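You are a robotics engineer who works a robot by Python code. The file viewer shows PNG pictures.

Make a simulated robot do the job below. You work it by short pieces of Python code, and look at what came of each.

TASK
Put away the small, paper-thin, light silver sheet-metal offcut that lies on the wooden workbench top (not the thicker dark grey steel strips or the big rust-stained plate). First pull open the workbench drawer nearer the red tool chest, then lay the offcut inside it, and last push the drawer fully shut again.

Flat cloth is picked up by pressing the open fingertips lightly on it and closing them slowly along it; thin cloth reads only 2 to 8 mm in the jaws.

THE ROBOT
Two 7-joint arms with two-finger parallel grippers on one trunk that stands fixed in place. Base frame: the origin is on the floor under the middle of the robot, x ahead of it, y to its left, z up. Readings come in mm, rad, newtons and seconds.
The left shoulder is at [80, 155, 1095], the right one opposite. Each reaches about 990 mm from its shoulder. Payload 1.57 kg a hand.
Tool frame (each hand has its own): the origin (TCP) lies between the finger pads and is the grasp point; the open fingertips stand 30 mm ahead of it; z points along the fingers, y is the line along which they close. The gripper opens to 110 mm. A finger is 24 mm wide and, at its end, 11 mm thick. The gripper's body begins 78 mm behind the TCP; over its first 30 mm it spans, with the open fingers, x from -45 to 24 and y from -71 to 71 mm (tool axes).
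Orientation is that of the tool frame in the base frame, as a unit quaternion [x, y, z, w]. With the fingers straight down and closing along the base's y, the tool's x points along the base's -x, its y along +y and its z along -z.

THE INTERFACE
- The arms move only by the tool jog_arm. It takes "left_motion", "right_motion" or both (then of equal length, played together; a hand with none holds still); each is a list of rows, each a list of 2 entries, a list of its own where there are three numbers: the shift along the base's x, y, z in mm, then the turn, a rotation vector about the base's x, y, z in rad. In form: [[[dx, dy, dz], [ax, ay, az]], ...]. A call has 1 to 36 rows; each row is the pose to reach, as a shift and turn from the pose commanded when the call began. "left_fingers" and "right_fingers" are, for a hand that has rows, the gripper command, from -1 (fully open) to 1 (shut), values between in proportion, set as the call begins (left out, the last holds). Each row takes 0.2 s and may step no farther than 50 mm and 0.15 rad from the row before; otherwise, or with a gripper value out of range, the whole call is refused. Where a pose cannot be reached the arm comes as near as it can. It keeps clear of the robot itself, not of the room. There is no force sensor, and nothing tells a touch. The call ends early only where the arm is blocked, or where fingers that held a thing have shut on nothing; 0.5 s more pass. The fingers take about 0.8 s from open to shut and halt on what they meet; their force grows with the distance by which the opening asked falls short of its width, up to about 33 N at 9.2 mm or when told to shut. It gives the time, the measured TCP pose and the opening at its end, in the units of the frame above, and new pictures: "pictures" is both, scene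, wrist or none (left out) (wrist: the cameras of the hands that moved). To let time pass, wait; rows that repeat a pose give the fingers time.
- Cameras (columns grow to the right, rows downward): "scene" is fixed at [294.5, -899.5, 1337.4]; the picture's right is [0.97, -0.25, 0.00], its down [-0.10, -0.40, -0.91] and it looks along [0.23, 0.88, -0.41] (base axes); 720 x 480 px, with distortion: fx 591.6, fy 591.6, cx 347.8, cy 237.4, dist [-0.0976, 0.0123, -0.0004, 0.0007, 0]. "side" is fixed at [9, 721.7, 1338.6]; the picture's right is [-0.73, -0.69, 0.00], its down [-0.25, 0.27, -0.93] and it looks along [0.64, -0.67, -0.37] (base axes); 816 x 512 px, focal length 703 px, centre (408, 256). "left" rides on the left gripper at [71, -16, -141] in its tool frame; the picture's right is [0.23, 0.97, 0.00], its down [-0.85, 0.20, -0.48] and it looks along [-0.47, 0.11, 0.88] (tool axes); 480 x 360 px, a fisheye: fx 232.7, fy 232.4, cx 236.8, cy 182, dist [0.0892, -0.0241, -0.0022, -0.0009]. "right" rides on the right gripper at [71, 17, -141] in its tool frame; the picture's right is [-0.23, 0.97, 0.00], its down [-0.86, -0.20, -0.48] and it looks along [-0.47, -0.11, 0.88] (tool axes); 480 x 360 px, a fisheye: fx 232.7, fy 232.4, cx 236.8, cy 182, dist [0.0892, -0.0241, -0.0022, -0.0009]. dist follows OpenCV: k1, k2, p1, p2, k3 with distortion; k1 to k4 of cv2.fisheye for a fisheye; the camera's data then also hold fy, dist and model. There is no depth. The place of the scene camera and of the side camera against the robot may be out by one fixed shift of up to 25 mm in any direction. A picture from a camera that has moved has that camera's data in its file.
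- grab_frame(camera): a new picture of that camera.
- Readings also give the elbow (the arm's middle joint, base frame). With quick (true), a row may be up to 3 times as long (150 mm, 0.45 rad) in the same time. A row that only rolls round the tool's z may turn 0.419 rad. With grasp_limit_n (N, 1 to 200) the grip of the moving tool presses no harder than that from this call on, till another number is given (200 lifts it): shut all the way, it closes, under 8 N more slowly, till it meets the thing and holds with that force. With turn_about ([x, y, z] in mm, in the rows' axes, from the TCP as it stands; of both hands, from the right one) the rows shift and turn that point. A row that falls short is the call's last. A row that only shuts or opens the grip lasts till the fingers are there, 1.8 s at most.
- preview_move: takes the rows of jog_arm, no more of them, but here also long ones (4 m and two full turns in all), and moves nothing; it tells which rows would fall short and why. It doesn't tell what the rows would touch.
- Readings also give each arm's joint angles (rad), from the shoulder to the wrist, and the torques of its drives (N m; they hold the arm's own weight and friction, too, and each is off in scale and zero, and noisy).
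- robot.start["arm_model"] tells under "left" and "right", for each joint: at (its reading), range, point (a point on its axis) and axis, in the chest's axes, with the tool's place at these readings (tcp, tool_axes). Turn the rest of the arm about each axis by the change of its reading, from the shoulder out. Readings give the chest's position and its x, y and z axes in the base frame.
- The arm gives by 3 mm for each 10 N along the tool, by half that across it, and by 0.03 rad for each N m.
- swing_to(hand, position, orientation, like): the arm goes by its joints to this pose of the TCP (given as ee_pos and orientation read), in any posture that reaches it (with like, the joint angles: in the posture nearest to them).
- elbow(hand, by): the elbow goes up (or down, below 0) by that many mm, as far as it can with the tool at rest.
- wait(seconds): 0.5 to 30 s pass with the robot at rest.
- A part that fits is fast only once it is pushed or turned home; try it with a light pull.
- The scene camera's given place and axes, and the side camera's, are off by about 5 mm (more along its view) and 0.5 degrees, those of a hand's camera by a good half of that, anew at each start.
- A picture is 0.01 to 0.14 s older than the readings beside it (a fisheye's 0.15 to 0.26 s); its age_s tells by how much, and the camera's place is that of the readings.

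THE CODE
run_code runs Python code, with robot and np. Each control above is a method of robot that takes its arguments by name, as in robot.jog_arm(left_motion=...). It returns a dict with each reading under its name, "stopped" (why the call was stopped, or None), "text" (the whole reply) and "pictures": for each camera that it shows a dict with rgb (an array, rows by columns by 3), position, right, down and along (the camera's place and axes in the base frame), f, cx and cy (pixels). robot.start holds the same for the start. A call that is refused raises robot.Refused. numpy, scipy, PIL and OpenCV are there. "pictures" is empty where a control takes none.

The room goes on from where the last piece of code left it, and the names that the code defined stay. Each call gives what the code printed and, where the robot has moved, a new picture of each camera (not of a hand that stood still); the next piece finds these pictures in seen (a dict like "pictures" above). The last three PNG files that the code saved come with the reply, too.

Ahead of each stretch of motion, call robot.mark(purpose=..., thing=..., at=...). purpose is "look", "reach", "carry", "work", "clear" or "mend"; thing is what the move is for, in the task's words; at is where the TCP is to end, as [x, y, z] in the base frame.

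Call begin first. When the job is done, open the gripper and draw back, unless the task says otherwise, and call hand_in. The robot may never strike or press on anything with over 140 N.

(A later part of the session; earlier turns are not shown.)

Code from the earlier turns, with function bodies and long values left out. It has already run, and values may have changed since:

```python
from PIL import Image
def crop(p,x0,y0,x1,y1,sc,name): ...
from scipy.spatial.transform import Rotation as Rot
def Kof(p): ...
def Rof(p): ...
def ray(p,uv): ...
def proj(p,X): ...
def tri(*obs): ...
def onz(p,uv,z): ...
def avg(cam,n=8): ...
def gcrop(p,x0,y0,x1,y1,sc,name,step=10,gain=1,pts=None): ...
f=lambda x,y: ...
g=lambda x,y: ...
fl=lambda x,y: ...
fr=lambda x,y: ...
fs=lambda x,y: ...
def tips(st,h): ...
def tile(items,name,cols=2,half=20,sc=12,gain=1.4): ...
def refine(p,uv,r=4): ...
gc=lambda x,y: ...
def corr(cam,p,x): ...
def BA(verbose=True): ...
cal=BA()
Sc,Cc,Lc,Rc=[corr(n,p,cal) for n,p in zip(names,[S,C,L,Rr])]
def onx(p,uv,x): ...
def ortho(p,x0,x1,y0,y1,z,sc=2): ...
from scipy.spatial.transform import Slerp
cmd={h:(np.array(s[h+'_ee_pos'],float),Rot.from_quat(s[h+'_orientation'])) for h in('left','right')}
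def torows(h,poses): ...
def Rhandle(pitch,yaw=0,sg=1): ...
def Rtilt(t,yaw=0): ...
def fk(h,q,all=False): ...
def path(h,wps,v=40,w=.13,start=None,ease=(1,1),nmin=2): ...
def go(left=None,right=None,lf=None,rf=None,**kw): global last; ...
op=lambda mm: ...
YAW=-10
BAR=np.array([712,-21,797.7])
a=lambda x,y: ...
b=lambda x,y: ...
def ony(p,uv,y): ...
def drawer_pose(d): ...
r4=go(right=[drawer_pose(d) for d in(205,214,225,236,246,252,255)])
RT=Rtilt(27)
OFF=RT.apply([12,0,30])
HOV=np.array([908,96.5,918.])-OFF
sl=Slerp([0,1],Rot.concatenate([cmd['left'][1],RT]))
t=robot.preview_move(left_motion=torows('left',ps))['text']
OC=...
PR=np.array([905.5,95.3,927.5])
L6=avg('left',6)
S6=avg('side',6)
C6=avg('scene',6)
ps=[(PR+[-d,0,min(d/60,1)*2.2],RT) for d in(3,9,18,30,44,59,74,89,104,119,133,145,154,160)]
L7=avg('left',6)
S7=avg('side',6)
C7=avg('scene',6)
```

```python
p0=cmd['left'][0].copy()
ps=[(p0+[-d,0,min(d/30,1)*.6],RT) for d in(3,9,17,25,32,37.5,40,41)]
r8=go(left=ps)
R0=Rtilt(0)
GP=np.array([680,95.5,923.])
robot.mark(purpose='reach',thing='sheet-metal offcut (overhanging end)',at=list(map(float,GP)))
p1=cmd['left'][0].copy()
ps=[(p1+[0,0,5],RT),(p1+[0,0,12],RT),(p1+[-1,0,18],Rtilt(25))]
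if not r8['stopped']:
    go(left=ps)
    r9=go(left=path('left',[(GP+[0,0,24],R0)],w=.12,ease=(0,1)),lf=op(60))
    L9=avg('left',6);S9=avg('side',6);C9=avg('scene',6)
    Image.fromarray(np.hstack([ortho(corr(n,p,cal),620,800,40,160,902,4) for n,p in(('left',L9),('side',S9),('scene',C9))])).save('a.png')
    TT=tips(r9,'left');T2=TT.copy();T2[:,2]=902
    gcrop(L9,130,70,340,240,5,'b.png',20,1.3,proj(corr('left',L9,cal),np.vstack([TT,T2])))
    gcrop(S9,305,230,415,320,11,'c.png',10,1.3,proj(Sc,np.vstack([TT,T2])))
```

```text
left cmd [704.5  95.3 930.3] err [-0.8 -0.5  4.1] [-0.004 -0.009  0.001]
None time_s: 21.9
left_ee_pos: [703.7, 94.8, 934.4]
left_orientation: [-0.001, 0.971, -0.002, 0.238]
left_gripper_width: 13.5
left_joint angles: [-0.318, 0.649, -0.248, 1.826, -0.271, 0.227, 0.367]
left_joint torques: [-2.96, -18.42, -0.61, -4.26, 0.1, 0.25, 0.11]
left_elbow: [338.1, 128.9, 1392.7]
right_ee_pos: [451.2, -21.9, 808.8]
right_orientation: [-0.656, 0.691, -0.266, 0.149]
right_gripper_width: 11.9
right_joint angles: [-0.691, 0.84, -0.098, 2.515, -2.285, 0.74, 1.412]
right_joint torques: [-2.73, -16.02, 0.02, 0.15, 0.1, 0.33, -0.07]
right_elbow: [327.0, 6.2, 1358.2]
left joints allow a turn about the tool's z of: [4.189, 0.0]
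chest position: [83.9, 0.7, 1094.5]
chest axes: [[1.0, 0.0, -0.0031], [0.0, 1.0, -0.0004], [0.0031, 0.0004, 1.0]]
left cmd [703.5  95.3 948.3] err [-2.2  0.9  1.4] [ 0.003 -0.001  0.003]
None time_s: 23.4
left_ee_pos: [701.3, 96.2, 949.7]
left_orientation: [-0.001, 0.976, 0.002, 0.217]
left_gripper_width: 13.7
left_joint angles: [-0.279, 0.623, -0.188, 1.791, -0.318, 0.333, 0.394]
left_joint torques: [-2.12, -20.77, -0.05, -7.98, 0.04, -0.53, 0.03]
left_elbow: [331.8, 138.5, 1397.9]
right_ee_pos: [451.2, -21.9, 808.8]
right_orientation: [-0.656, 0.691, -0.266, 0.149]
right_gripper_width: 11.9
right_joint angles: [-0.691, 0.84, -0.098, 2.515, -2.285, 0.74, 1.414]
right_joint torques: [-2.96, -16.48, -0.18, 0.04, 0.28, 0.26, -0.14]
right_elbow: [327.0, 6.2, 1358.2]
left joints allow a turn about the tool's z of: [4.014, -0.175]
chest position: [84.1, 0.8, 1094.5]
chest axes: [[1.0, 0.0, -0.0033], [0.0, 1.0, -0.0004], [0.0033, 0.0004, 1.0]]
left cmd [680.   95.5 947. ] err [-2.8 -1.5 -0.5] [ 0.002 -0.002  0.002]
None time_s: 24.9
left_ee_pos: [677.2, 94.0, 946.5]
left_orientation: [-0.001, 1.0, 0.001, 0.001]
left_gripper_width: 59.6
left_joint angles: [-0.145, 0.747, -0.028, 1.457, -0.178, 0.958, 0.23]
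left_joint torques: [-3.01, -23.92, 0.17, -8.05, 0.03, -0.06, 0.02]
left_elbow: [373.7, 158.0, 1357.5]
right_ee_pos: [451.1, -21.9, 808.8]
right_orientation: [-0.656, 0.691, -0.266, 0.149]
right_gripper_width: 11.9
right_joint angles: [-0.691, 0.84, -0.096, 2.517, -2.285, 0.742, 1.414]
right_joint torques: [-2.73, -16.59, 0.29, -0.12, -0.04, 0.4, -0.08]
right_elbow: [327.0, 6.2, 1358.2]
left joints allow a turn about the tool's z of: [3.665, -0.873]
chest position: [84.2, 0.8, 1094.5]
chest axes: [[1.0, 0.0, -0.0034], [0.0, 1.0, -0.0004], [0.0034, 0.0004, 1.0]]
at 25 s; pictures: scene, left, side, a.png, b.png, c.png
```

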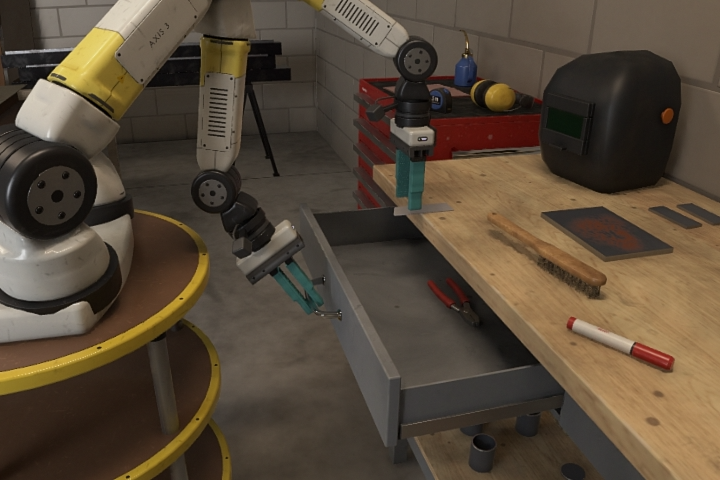

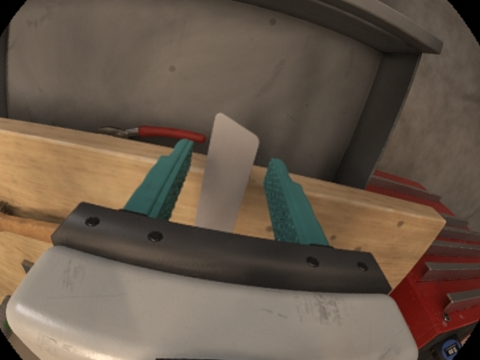

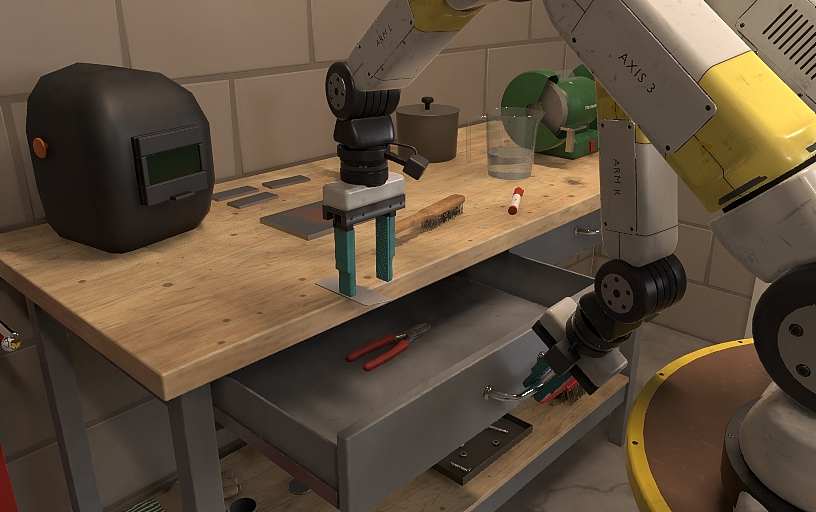

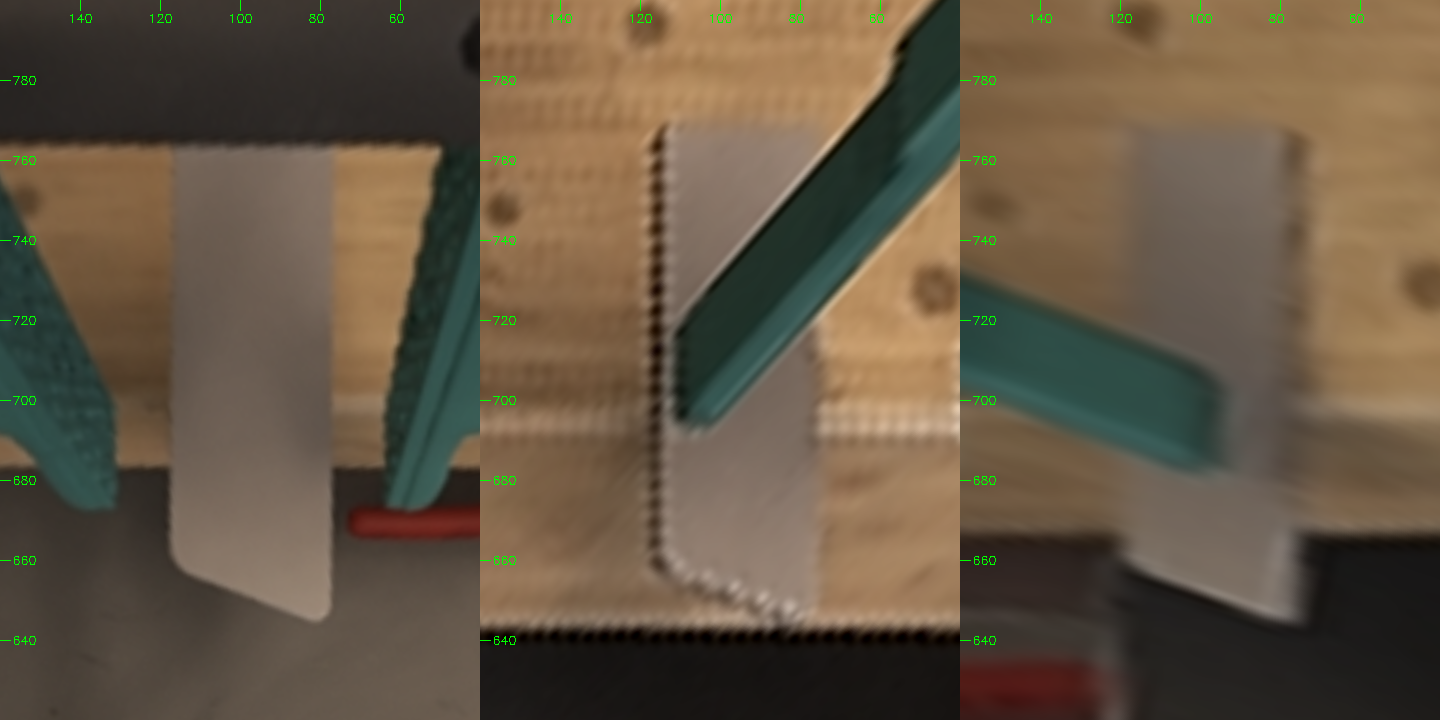

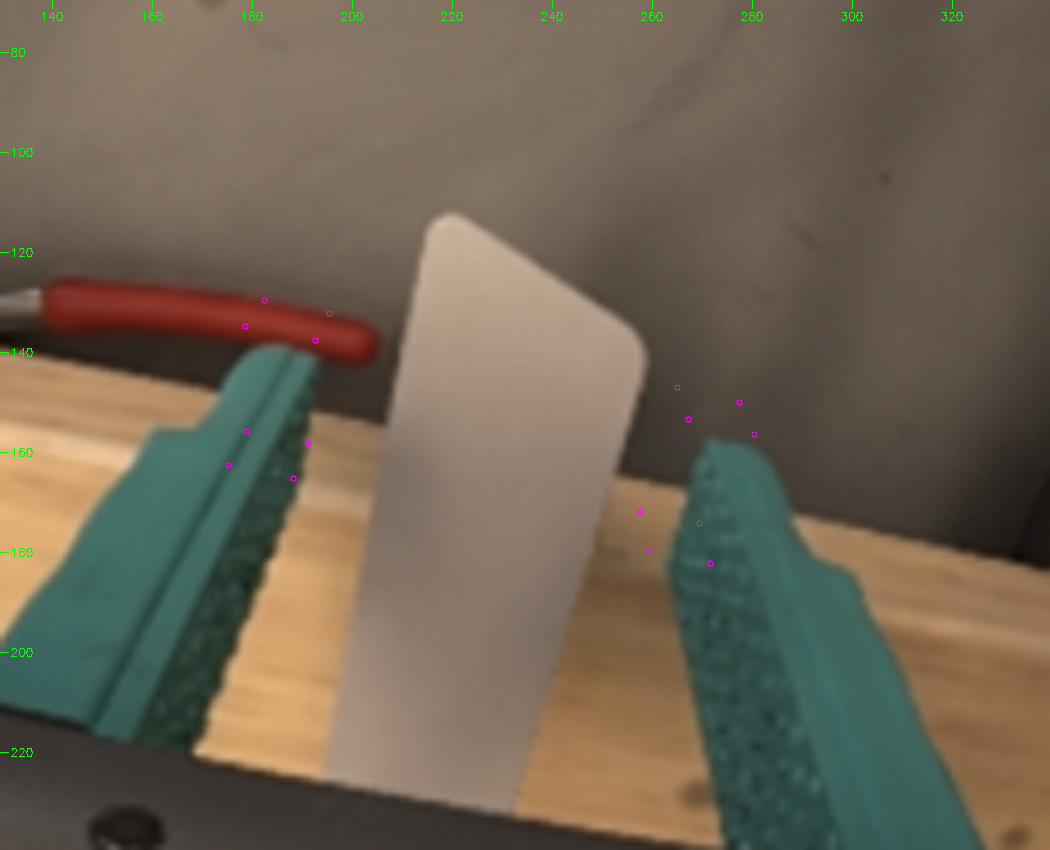

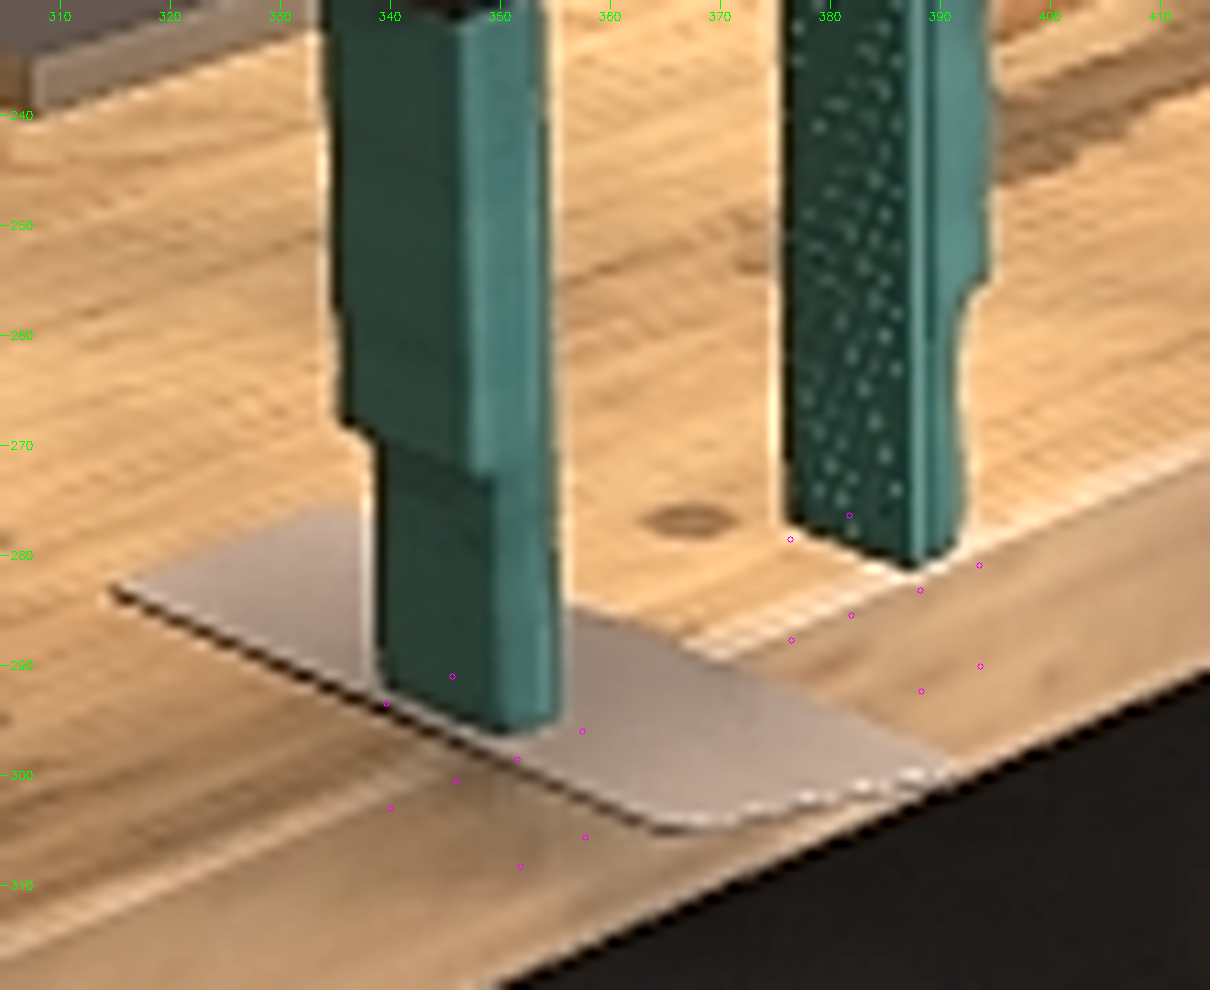

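```python
u1=refine(L9,(172,68.5),4);u2=refine(C9,(396,306),2);print(u1,u2,'floor spot',tri((corr('left',L9,cal),u1),(Cc,u2)))
GP=np.array([678.7,95.5,922.])
ra=go(left=[(GP+[0,0,dz],R0) for dz in(18,10,4,0)])
if not ra['stopped'] and ra['left_ee_pos'][2]<926.5:
    rb=go(left=[(GP,R0)],lf=1,grasp_limit_n=16)
La=avg('left',6);Sa=avg('side',6);Ca=avg('scene',6)
gcrop(La,130,70,340,240,5,'a.png',20,1.3)
gcrop(Sa,305,240,415,330,10,'b.png',10,1.3)
gcrop(Ca,375,170,475,240,11,'c.png',10,1.5)
```

```text
(np.float64(171.78312757201647), np.float64(68.34444444444445)) (np.float64(396.4578177727784), np.float64(306.3790776152981)) floor spot (array([629.8,  -0.8, 748.8]), [0.2, 0.2])
left cmd [678.7  95.5 922. ] err [-2.7  0.8 -0.9] [ 0.002 -0.004  0.002]
None time_s: 26.0
left_ee_pos: [676.0, 96.3, 921.1]
left_orientation: [-0.001, 1.0, 0.001, 0.002]
left_gripper_width: 59.6
left_joint angles: [-0.14, 0.777, -0.031, 1.482, -0.182, 0.904, 0.234]
left_joint torques: [-3.12, -24.61, 0.57, -6.94, 0.01, -0.2, 0.05]
left_elbow: [380.6, 157.9, 1348.5]
right_ee_pos: [451.1, -21.9, 808.8]
right_orientation: [-0.656, 0.691, -0.266, 0.149]
right_gripper_width: 11.9
right_joint angles: [-0.691, 0.84, -0.096, 2.517, -2.285, 0.742, 1.414]
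right_joint torques: [-2.7, -16.18, 0.35, 0.08, -0.14, 0.61, 0.02]
right_elbow: [327.0, 6.2, 1358.2]
left joints allow a turn about the tool's z of: [3.665, -0.698]
chest position: [84.3, 0.8, 1094.5]
chest axes: [[1.0, 0.0, -0.0035], [0.0, 1.0, -0.0004], [0.0035, 0.0004, 1.0]]
left cmd [678.7  95.5 922. ] err [-2.9  1.2 -0.4] [0.    0.    0.002]
None time_s: 27.6
left_ee_pos: [675.8, 96.7, 921.6]
left_orientation: [-0.001, 1.0, 0.0, 0.0]
left_gripper_width: 39.2
left_joint angles: [-0.138, 0.777, -0.03, 1.478, -0.178, 0.909, 0.23]
left_joint torques: [-2.47, -23.06, 0.19, -6.88, -0.05, -0.05, 0.08]
left_elbow: [383.0, 155.6, 1350.5]
right_ee_pos: [451.1, -21.9, 808.8]
right_orientation: [-0.656, 0.691, -0.266, 0.149]
right_gripper_width: 11.9
right_joint angles: [-0.691, 0.84, -0.098, 2.515, -2.285, 0.74, 1.414]
right_joint torques: [-2.29, -16.59, 0.23, 0.17, -0.19, 0.38, -0.03]
right_elbow: [327.0, 6.2, 1358.2]
left joints allow a turn about the tool's z of: [3.665, -0.698]
chest position: [84.1, 0.7, 1094.5]
chest axes: [[1.0, 0.0, -0.0033], [0.0, 1.0, -0.0004], [0.0033, 0.0004, 1.0]]
at 28 s; pictures: scene, left, side, a.png, b.png, c.png
```

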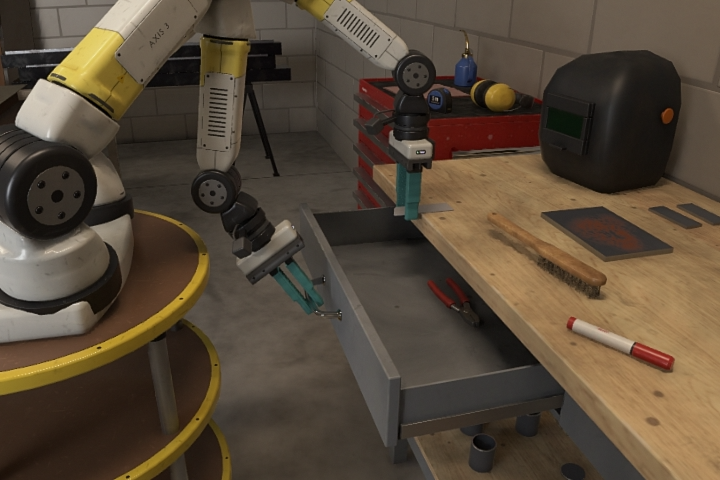

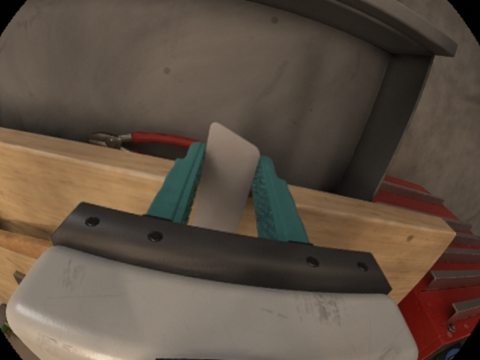

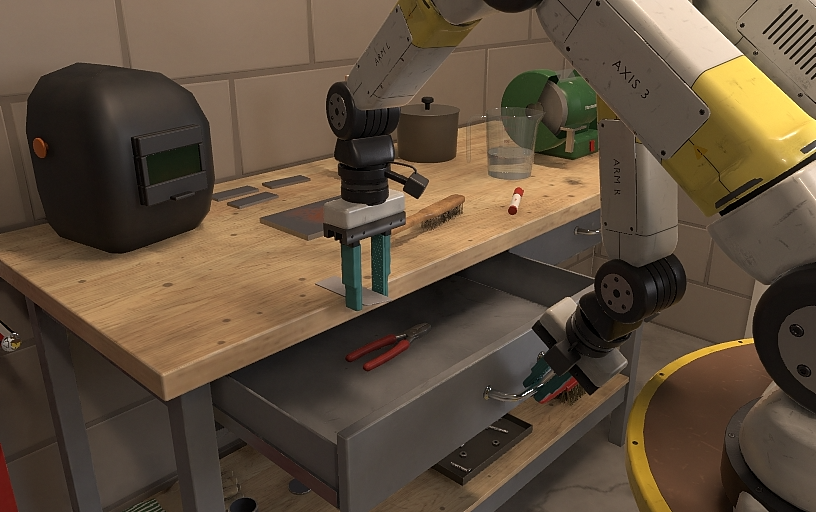

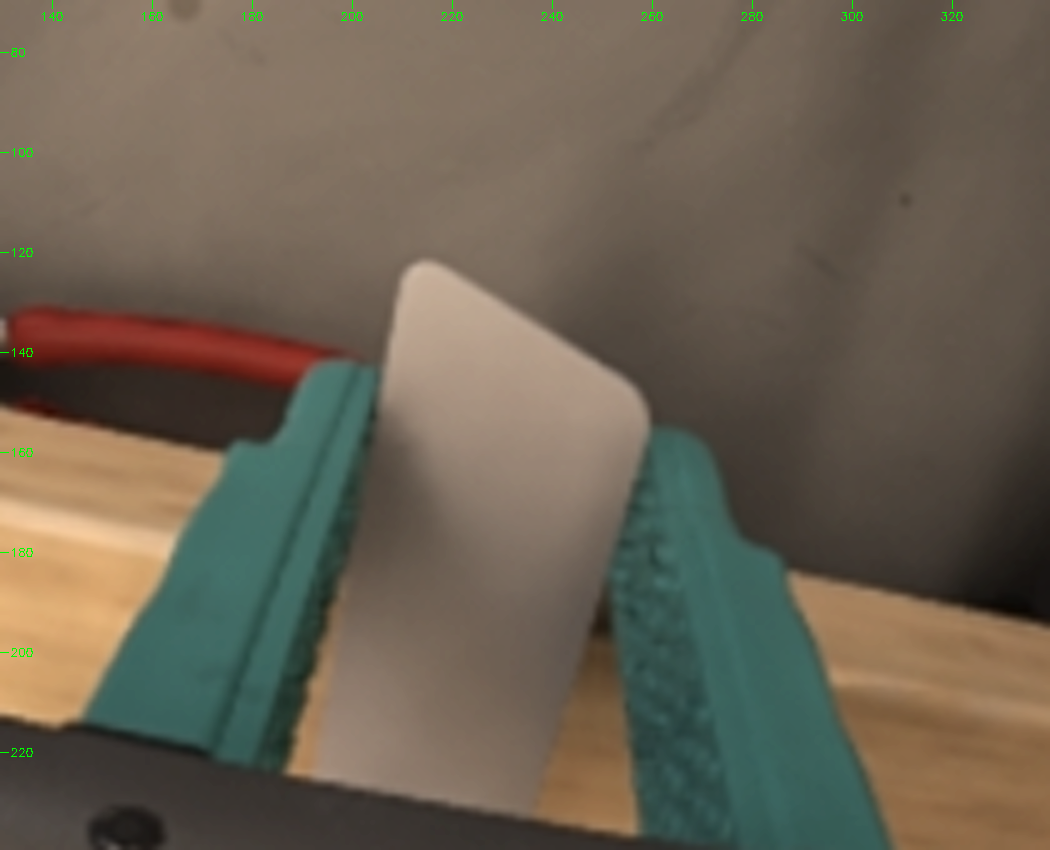

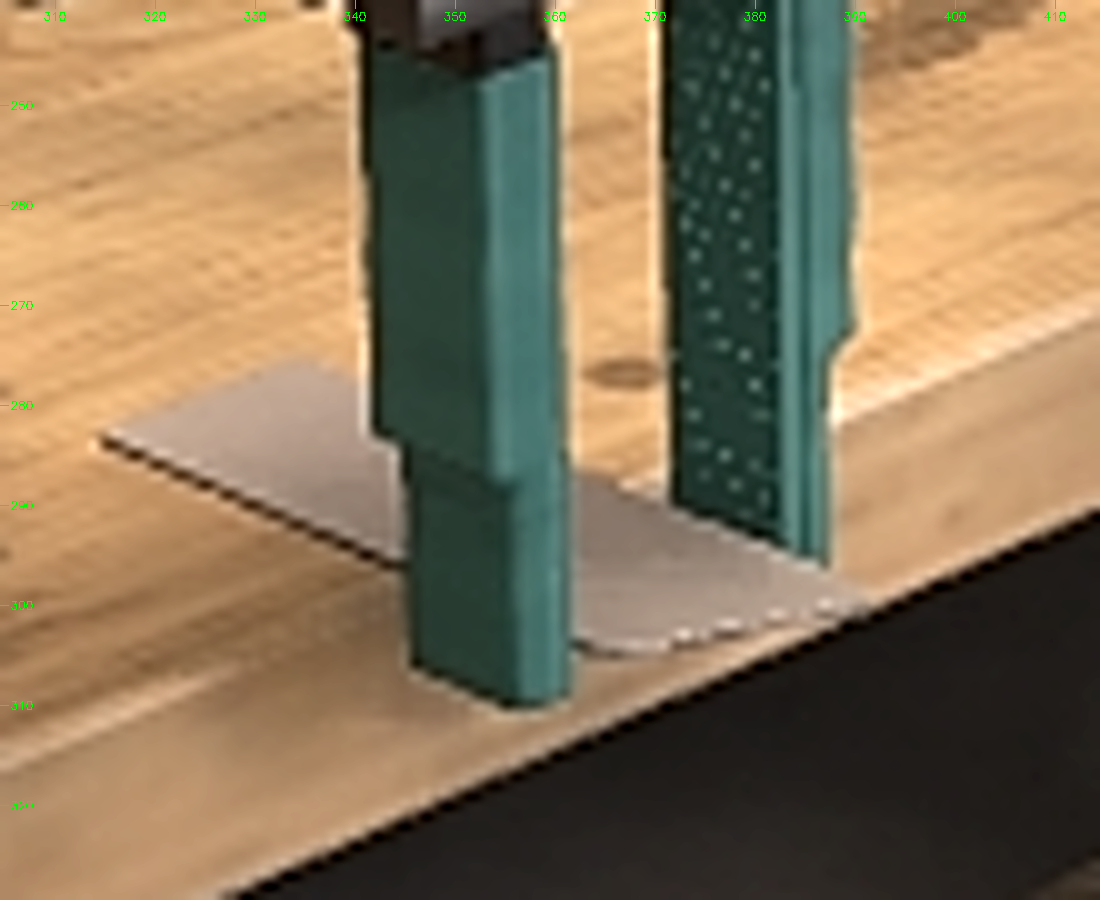

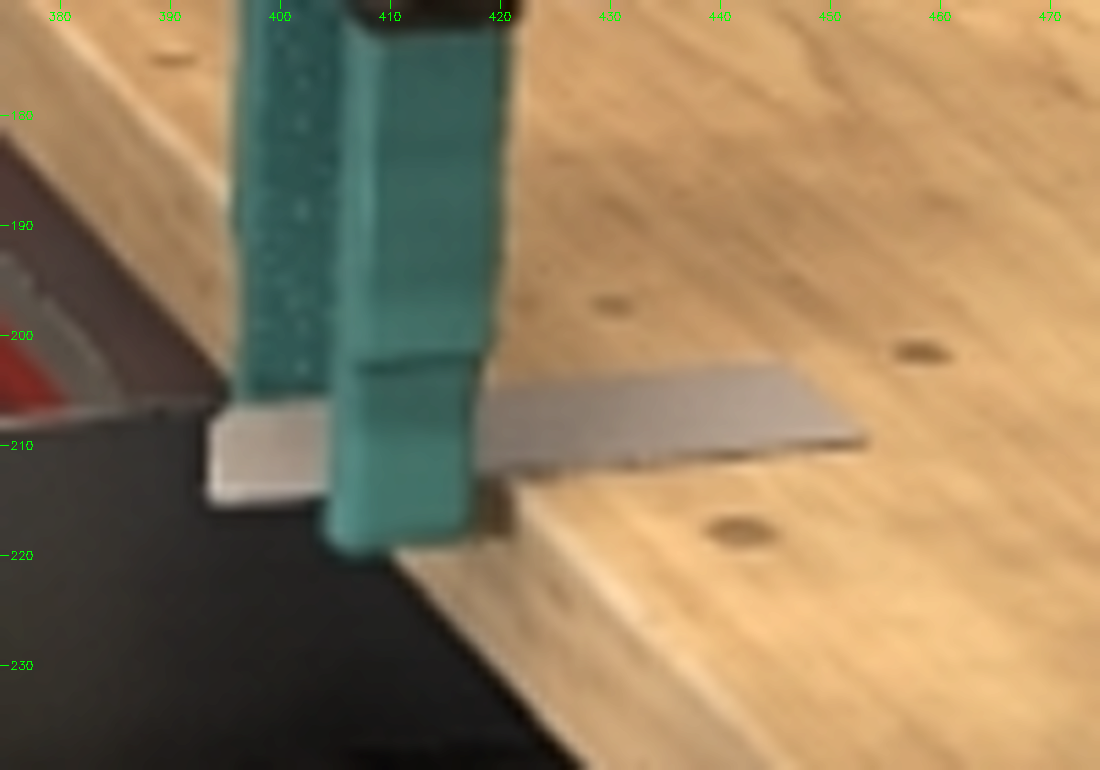

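```python
PL=np.array([582,135,781.])
robot.mark(purpose='carry',thing='sheet-metal offcut (into the drawer)',at=list(map(float,PL)))
print(robot.preview_move(left_motion=torows('left',[((630,105,936),R0),((584,120,925),R0),(PL,R0),(PL,Rtilt(-5))]))['text'])
rc=go(left=[(GP+d,R0) for d in([0,0,4],[-3,0,10],[-12,2,14],[-26,5,15],[-40,8,15],[-50,10,15])])
Lb=avg('left',4);Cb=avg('scene',4)
gcrop(Lb,130,70,340,240,5,'a.png',20,1.3)
gcrop(Cb,350,170,450,240,11,'c.png',10,1.5)
```

```text
every row is in reach
left cmd [628.7 105.5 937. ] err [-3.7 -1.1  0.7] [0.002 0.    0.004]
None time_s: 29.2
left_ee_pos: [625.0, 104.4, 937.7]
left_orientation: [-0.002, 1.0, 0.001, 0.0]
left_gripper_width: 39.2
left_joint angles: [-0.145, 0.648, -0.038, 1.684, -0.187, 0.834, 0.244]
left_joint torques: [-3.5, -21.73, 0.81, -7.62, 0.07, -0.04, 0.14]
left_elbow: [348.9, 165.5, 1387.0]
right_ee_pos: [451.1, -21.9, 808.8]
right_orientation: [-0.656, 0.691, -0.266, 0.149]
right_gripper_width: 11.9
right_joint angles: [-0.691, 0.84, -0.098, 2.515, -2.285, 0.74, 1.412]
right_joint torques: [-3.35, -16.65, -0.28, -0.09, 0.25, 0.32, -0.13]
right_elbow: [327.0, 6.2, 1358.2]
left joints allow a turn about the tool's z of: [3.84, -0.873]
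chest position: [84.0, 0.8, 1094.5]
chest axes: [[1.0, -0.0001, -0.0032], [0.0001, 1.0, -0.0005], [0.0032, 0.0005, 1.0]]
at 29 s; pictures: scene, left, side, a.png, c.png
```

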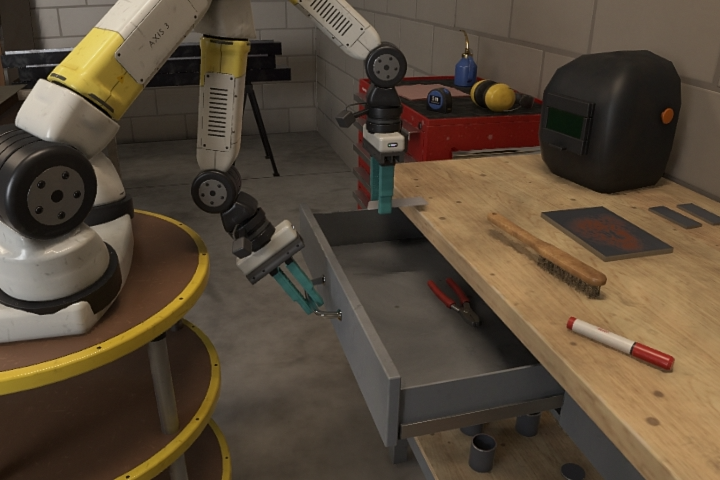

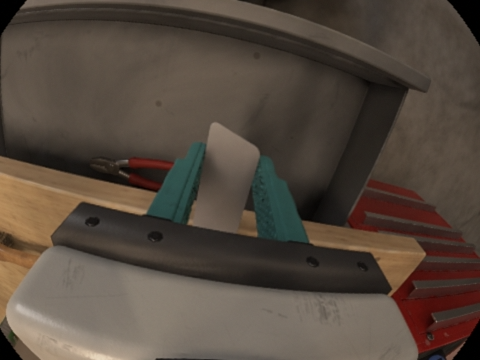

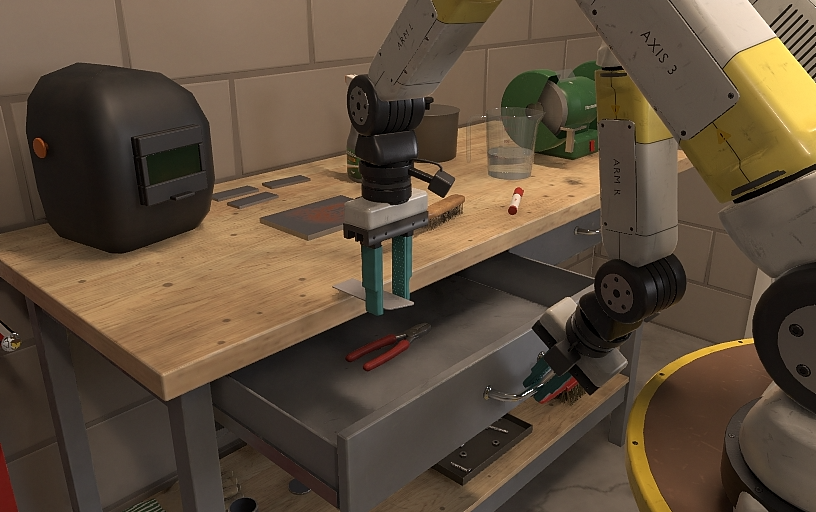

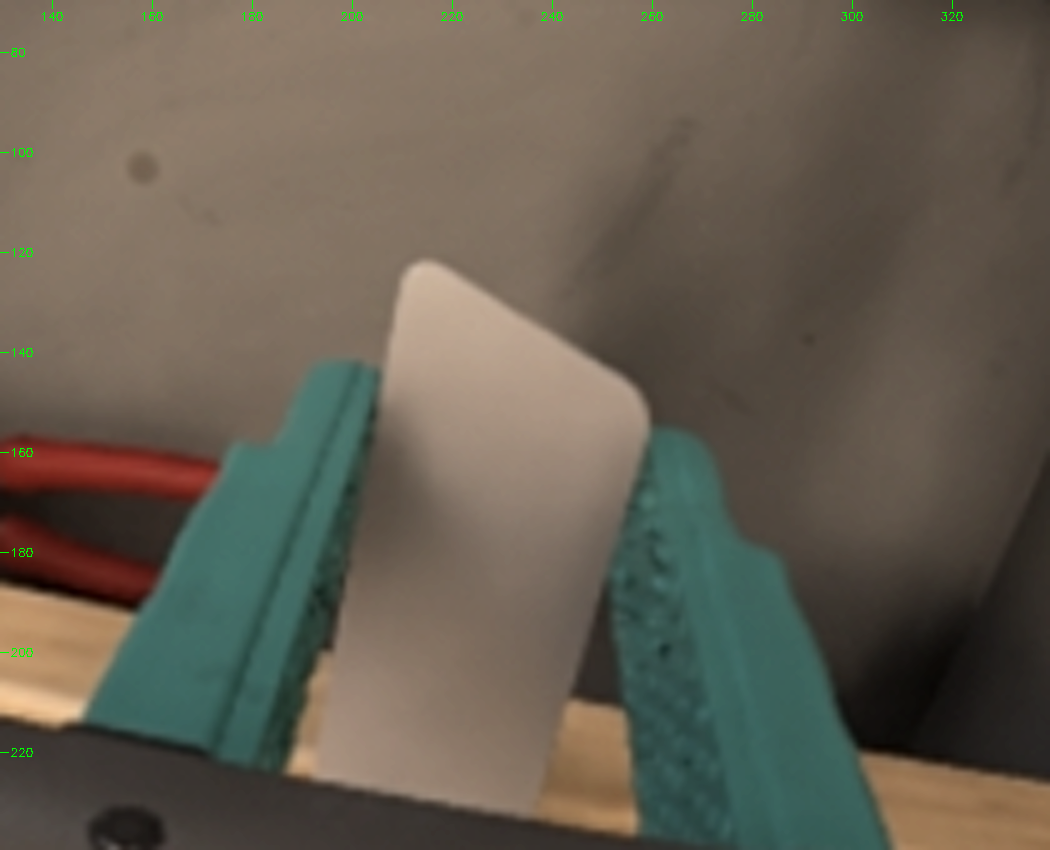

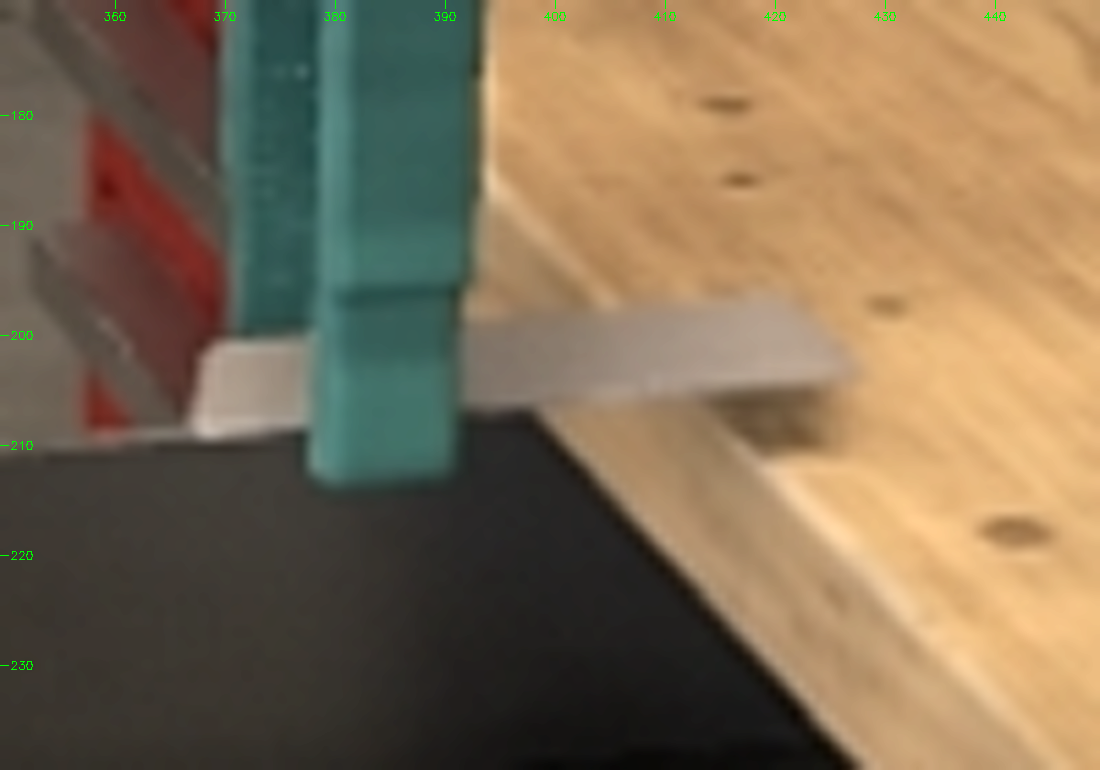

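```python
RP=Rtilt(-7.5);PL=np.array([584,135,781.3])
ps=path('left',[((590,118,930),R0),((583,128,880),Rtilt(-2)),(PL+[0,0,3],RP)],v=20)+[(PL,RP)]
t=robot.preview_move(left_motion=torows('left',ps))['text'];print(t)
for p,R in ps:print(p.round(),(p+R.apply([-90.5,0,20])).round())
if 'every row' in t:
    rd=go(left=ps)
    Ld=avg('left',4);Cd=avg('scene',6);Sd=avg('side',6)
    gcrop(Ld,130,70,340,240,5,'a.png',20,1.3)
    gcrop(Cd,330,230,430,300,11,'c.png',10,2.2)
    gcrop(Sd,330,320,470,430,8,'b.png',10,2.2)
```

```text
every row is in reach
[622. 107. 937.] [713. 107. 917.]
[610. 111. 936.] [700. 111. 916.]
[592. 117. 931.] [682. 117. 911.]
[586. 123. 915.] [676. 123. 893.]
[584. 126. 896.] [674. 126. 873.]
[583. 128. 876.] [673. 128. 853.]
[583. 131. 857.] [672. 131. 831.]
[583. 132. 837.] [672. 132. 810.]
[583. 134. 818.] [671. 134. 789.]
[584. 135. 801.] [671. 135. 771.]
[584. 135. 790.] [671. 135. 759.]
[584. 135. 784.] [671. 135. 753.]
[584. 135. 781.] [671. 135. 750.]
left cmd [584.  135.  781.3] err [-2.   0.6  0.4] [ 0.    -0.005  0.002]
None time_s: 32.2
left_ee_pos: [582.0, 135.6, 781.7]
left_orientation: [-0.001, 0.998, 0.0, -0.063]
left_gripper_width: 39.2
left_joint angles: [-0.058, 0.895, -0.056, 1.751, -0.194, 0.632, 0.195]
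left_joint torques: [-3.06, -24.24, 0.56, -4.76, 0.08, 0.09, 0.12]
left_elbow: [412.8, 171.1, 1308.1]
right_ee_pos: [451.1, -21.9, 808.8]
right_orientation: [-0.656, 0.691, -0.266, 0.149]
right_gripper_width: 11.9
right_joint angles: [-0.691, 0.84, -0.096, 2.517, -2.285, 0.742, 1.414]
right_joint torques: [-2.63, -16.09, 0.28, -0.22, -0.16, 0.49, -0.02]
right_elbow: [327.0, 6.2, 1358.2]
left joints allow a turn about the tool's z of: [3.84, -1.222]
chest position: [84.2, 0.9, 1094.5]
chest axes: [[1.0, 0.0, -0.0034], [0.0, 1.0, -0.0005], [0.0034, 0.0005, 1.0]]
at 32 s; pictures: scene, left, side, a.png, c.png, b.png
```

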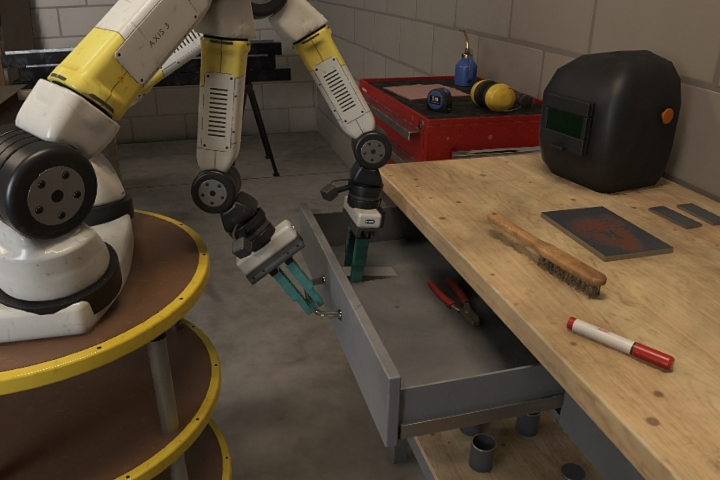

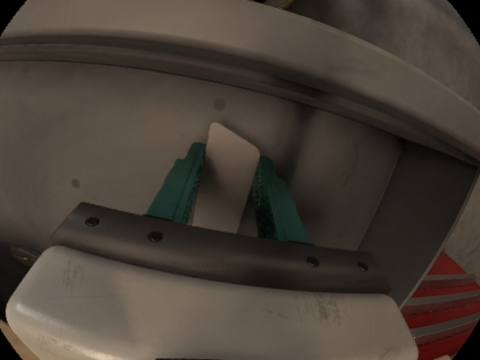

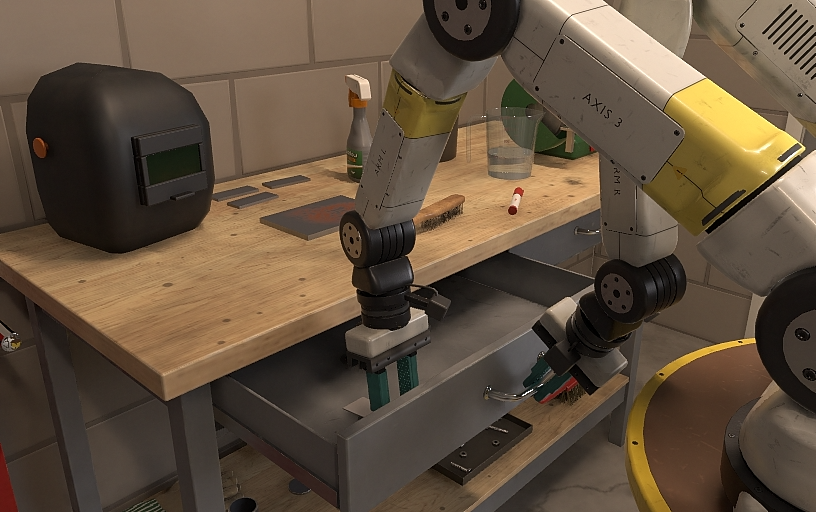

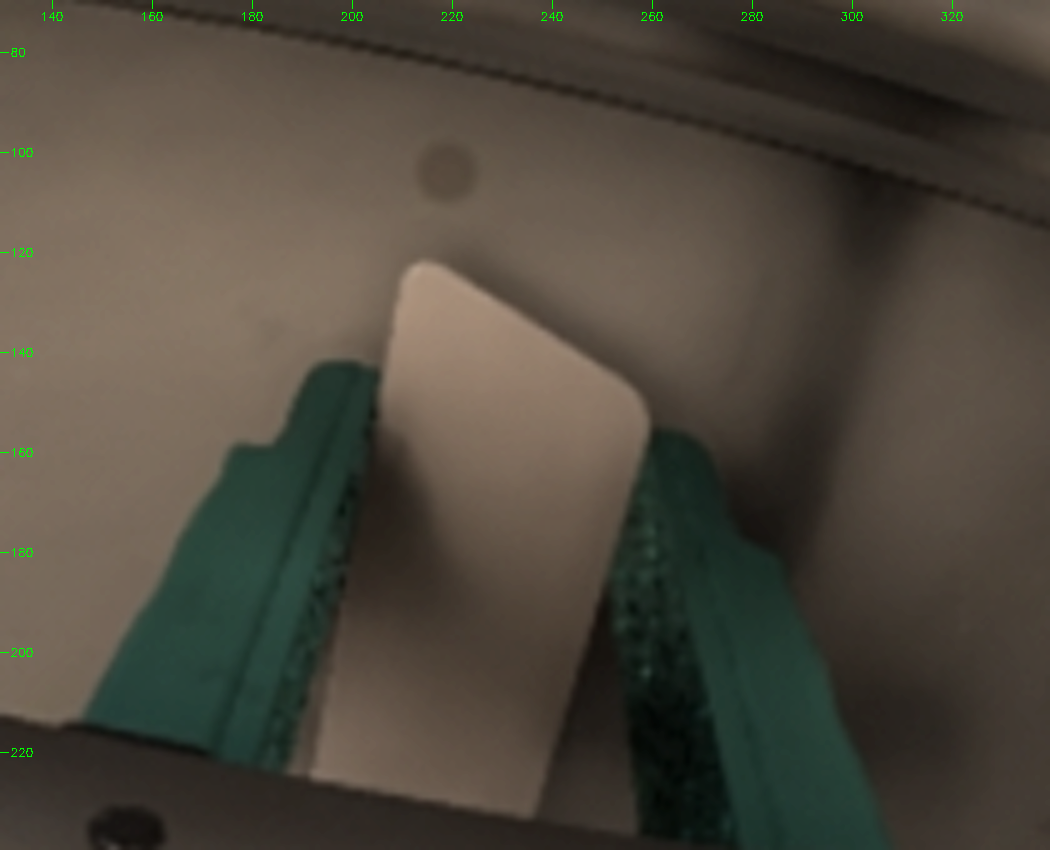

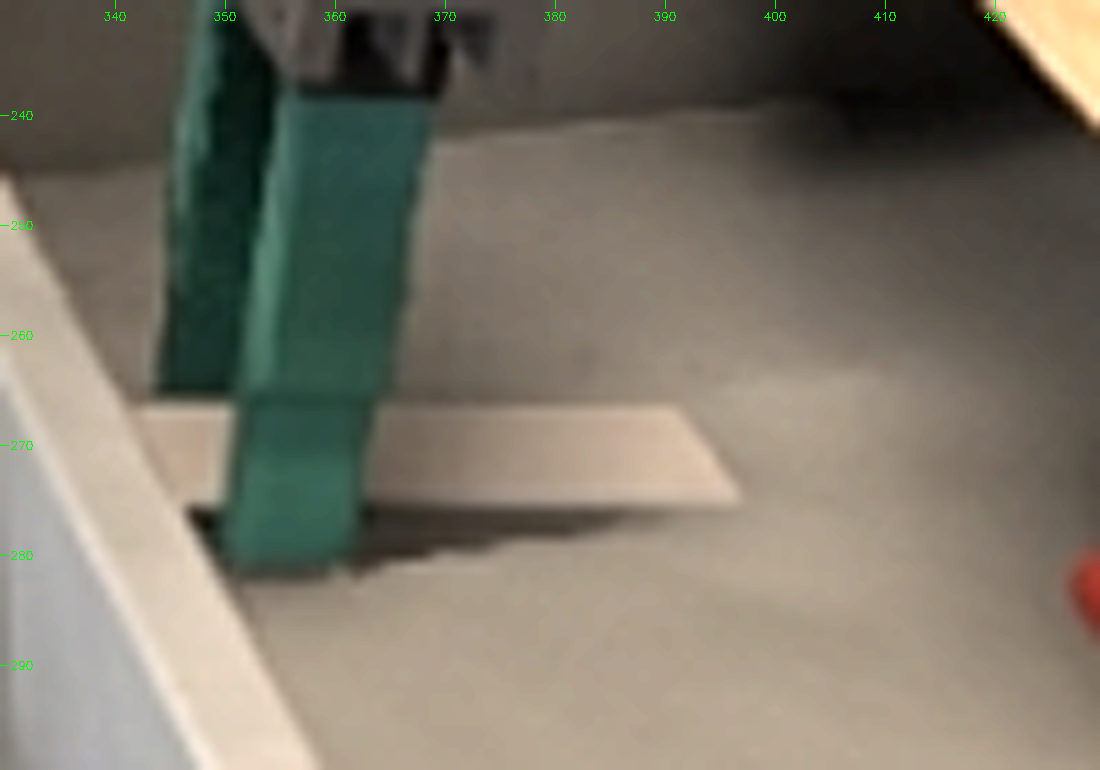

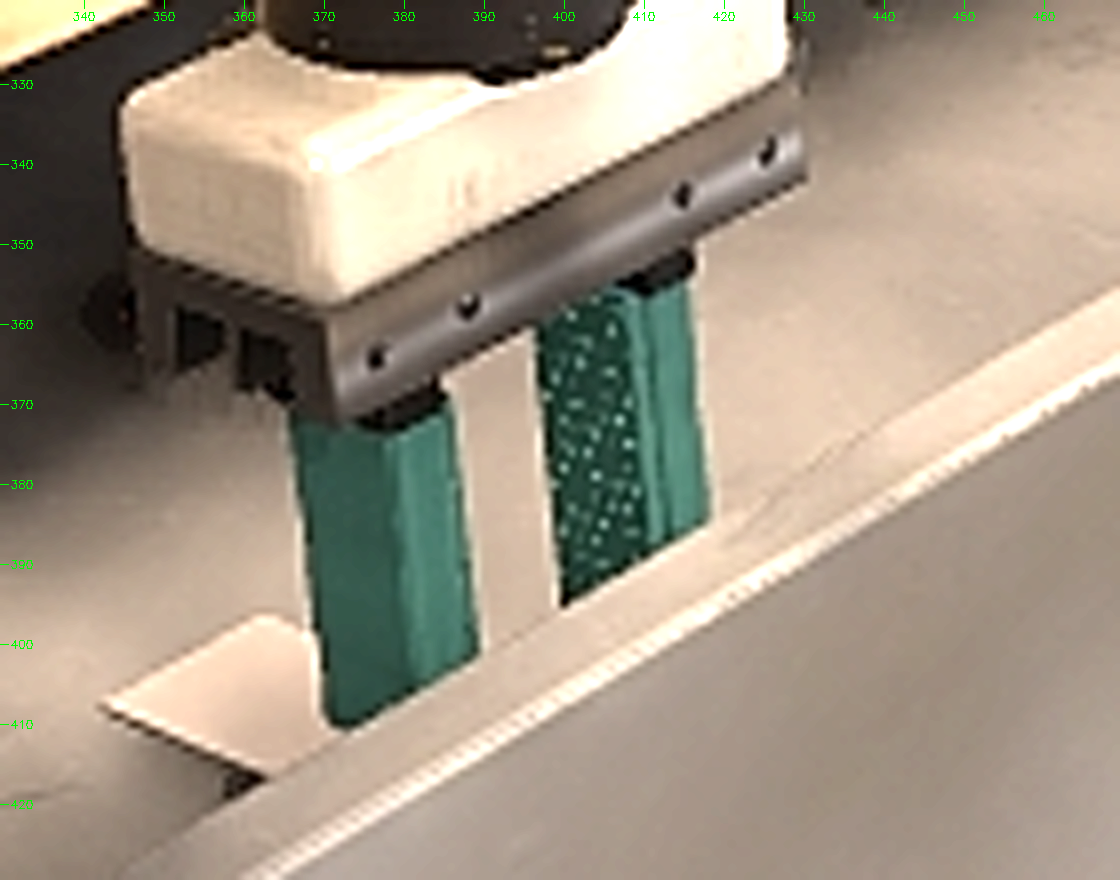

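```python
OUT=np.array([585,240,1020.])
robot.mark(purpose='clear',thing='sheet-metal offcut',at=list(map(float,OUT)))
re=go(left=[(PL,RP)],lf=op(62),grasp_limit_n=200)
if re['left_gripper_width']>55:
    ps=path('left',[((586,140,900),Rtilt(-3)),(OUT,R0)],v=35)
    rf_=go(left=ps,lf=-1)
    Cf=avg('scene',6);gcrop(Cf,300,190,500,350,5,'c.png',10,2.2)
```

```text
left cmd [584.  135.  781.3] err [-1.5  0.8  0.8] [ 0.    -0.005  0.002]
None time_s: 33.0
left_ee_pos: [582.5, 135.8, 782.1]
left_orientation: [-0.001, 0.998, 0.0, -0.063]
left_gripper_width: 62.4
left_joint angles: [-0.056, 0.897, -0.054, 1.747, -0.192, 0.635, 0.194]
left_joint torques: [-2.77, -23.86, 0.33, -4.75, 0.11, 0.05, 0.06]
left_elbow: [412.8, 171.1, 1308.1]
right_ee_pos: [451.1, -21.9, 808.8]
right_orientation: [-0.656, 0.691, -0.266, 0.149]
right_gripper_width: 11.9
right_joint angles: [-0.691, 0.84, -0.096, 2.515, -2.283, 0.74, 1.414]
right_joint torques: [-2.74, -16.84, 0.42, -0.38, -0.04, 0.35, -0.05]
right_elbow: [327.0, 6.2, 1358.2]
left joints allow a turn about the tool's z of: [3.84, -1.222]
chest position: [84.2, 0.9, 1094.5]
chest axes: [[1.0, 0.0, -0.0034], [0.0, 1.0, -0.0005], [0.0034, 0.0005, 1.0]]
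left cmd [ 585.  240. 1020.] err [-3.3  1.6  1.1] [-0.002  0.004  0.   ]
None time_s: 35.8
left_ee_pos: [581.7, 241.6, 1021.1]
left_orientation: [0.0, 1.0, -0.001, -0.002]
left_gripper_width: 110.1
left_joint angles: [0.066, 0.41, -0.061, 1.752, -0.162, 0.967, -0.031]
left_joint torques: [-2.82, -18.48, 1.11, -7.64, -0.05, -0.1, 0.11]
left_elbow: [271.6, 226.6, 1430.4]
right_ee_pos: [451.1, -21.9, 808.7]
right_orientation: [-0.656, 0.691, -0.266, 0.149]
right_gripper_width: 11.9
right_joint angles: [-0.689, 0.84, -0.098, 2.515, -2.285, 0.74, 1.412]
right_joint torques: [-2.89, -16.93, 0.68, -0.49, -0.4, 0.31, -0.01]
right_elbow: [326.3, 3.3, 1355.6]
left joints allow a turn about the tool's z of: [3.665, -3.491]
chest position: [83.8, 1.1, 1094.5]
chest axes: [[1.0, 0.0, -0.003], [0.0, 1.0, -0.0007], [0.003, 0.0007, 1.0]]
at 36 s; pictures: scene, left, side, c.png
```

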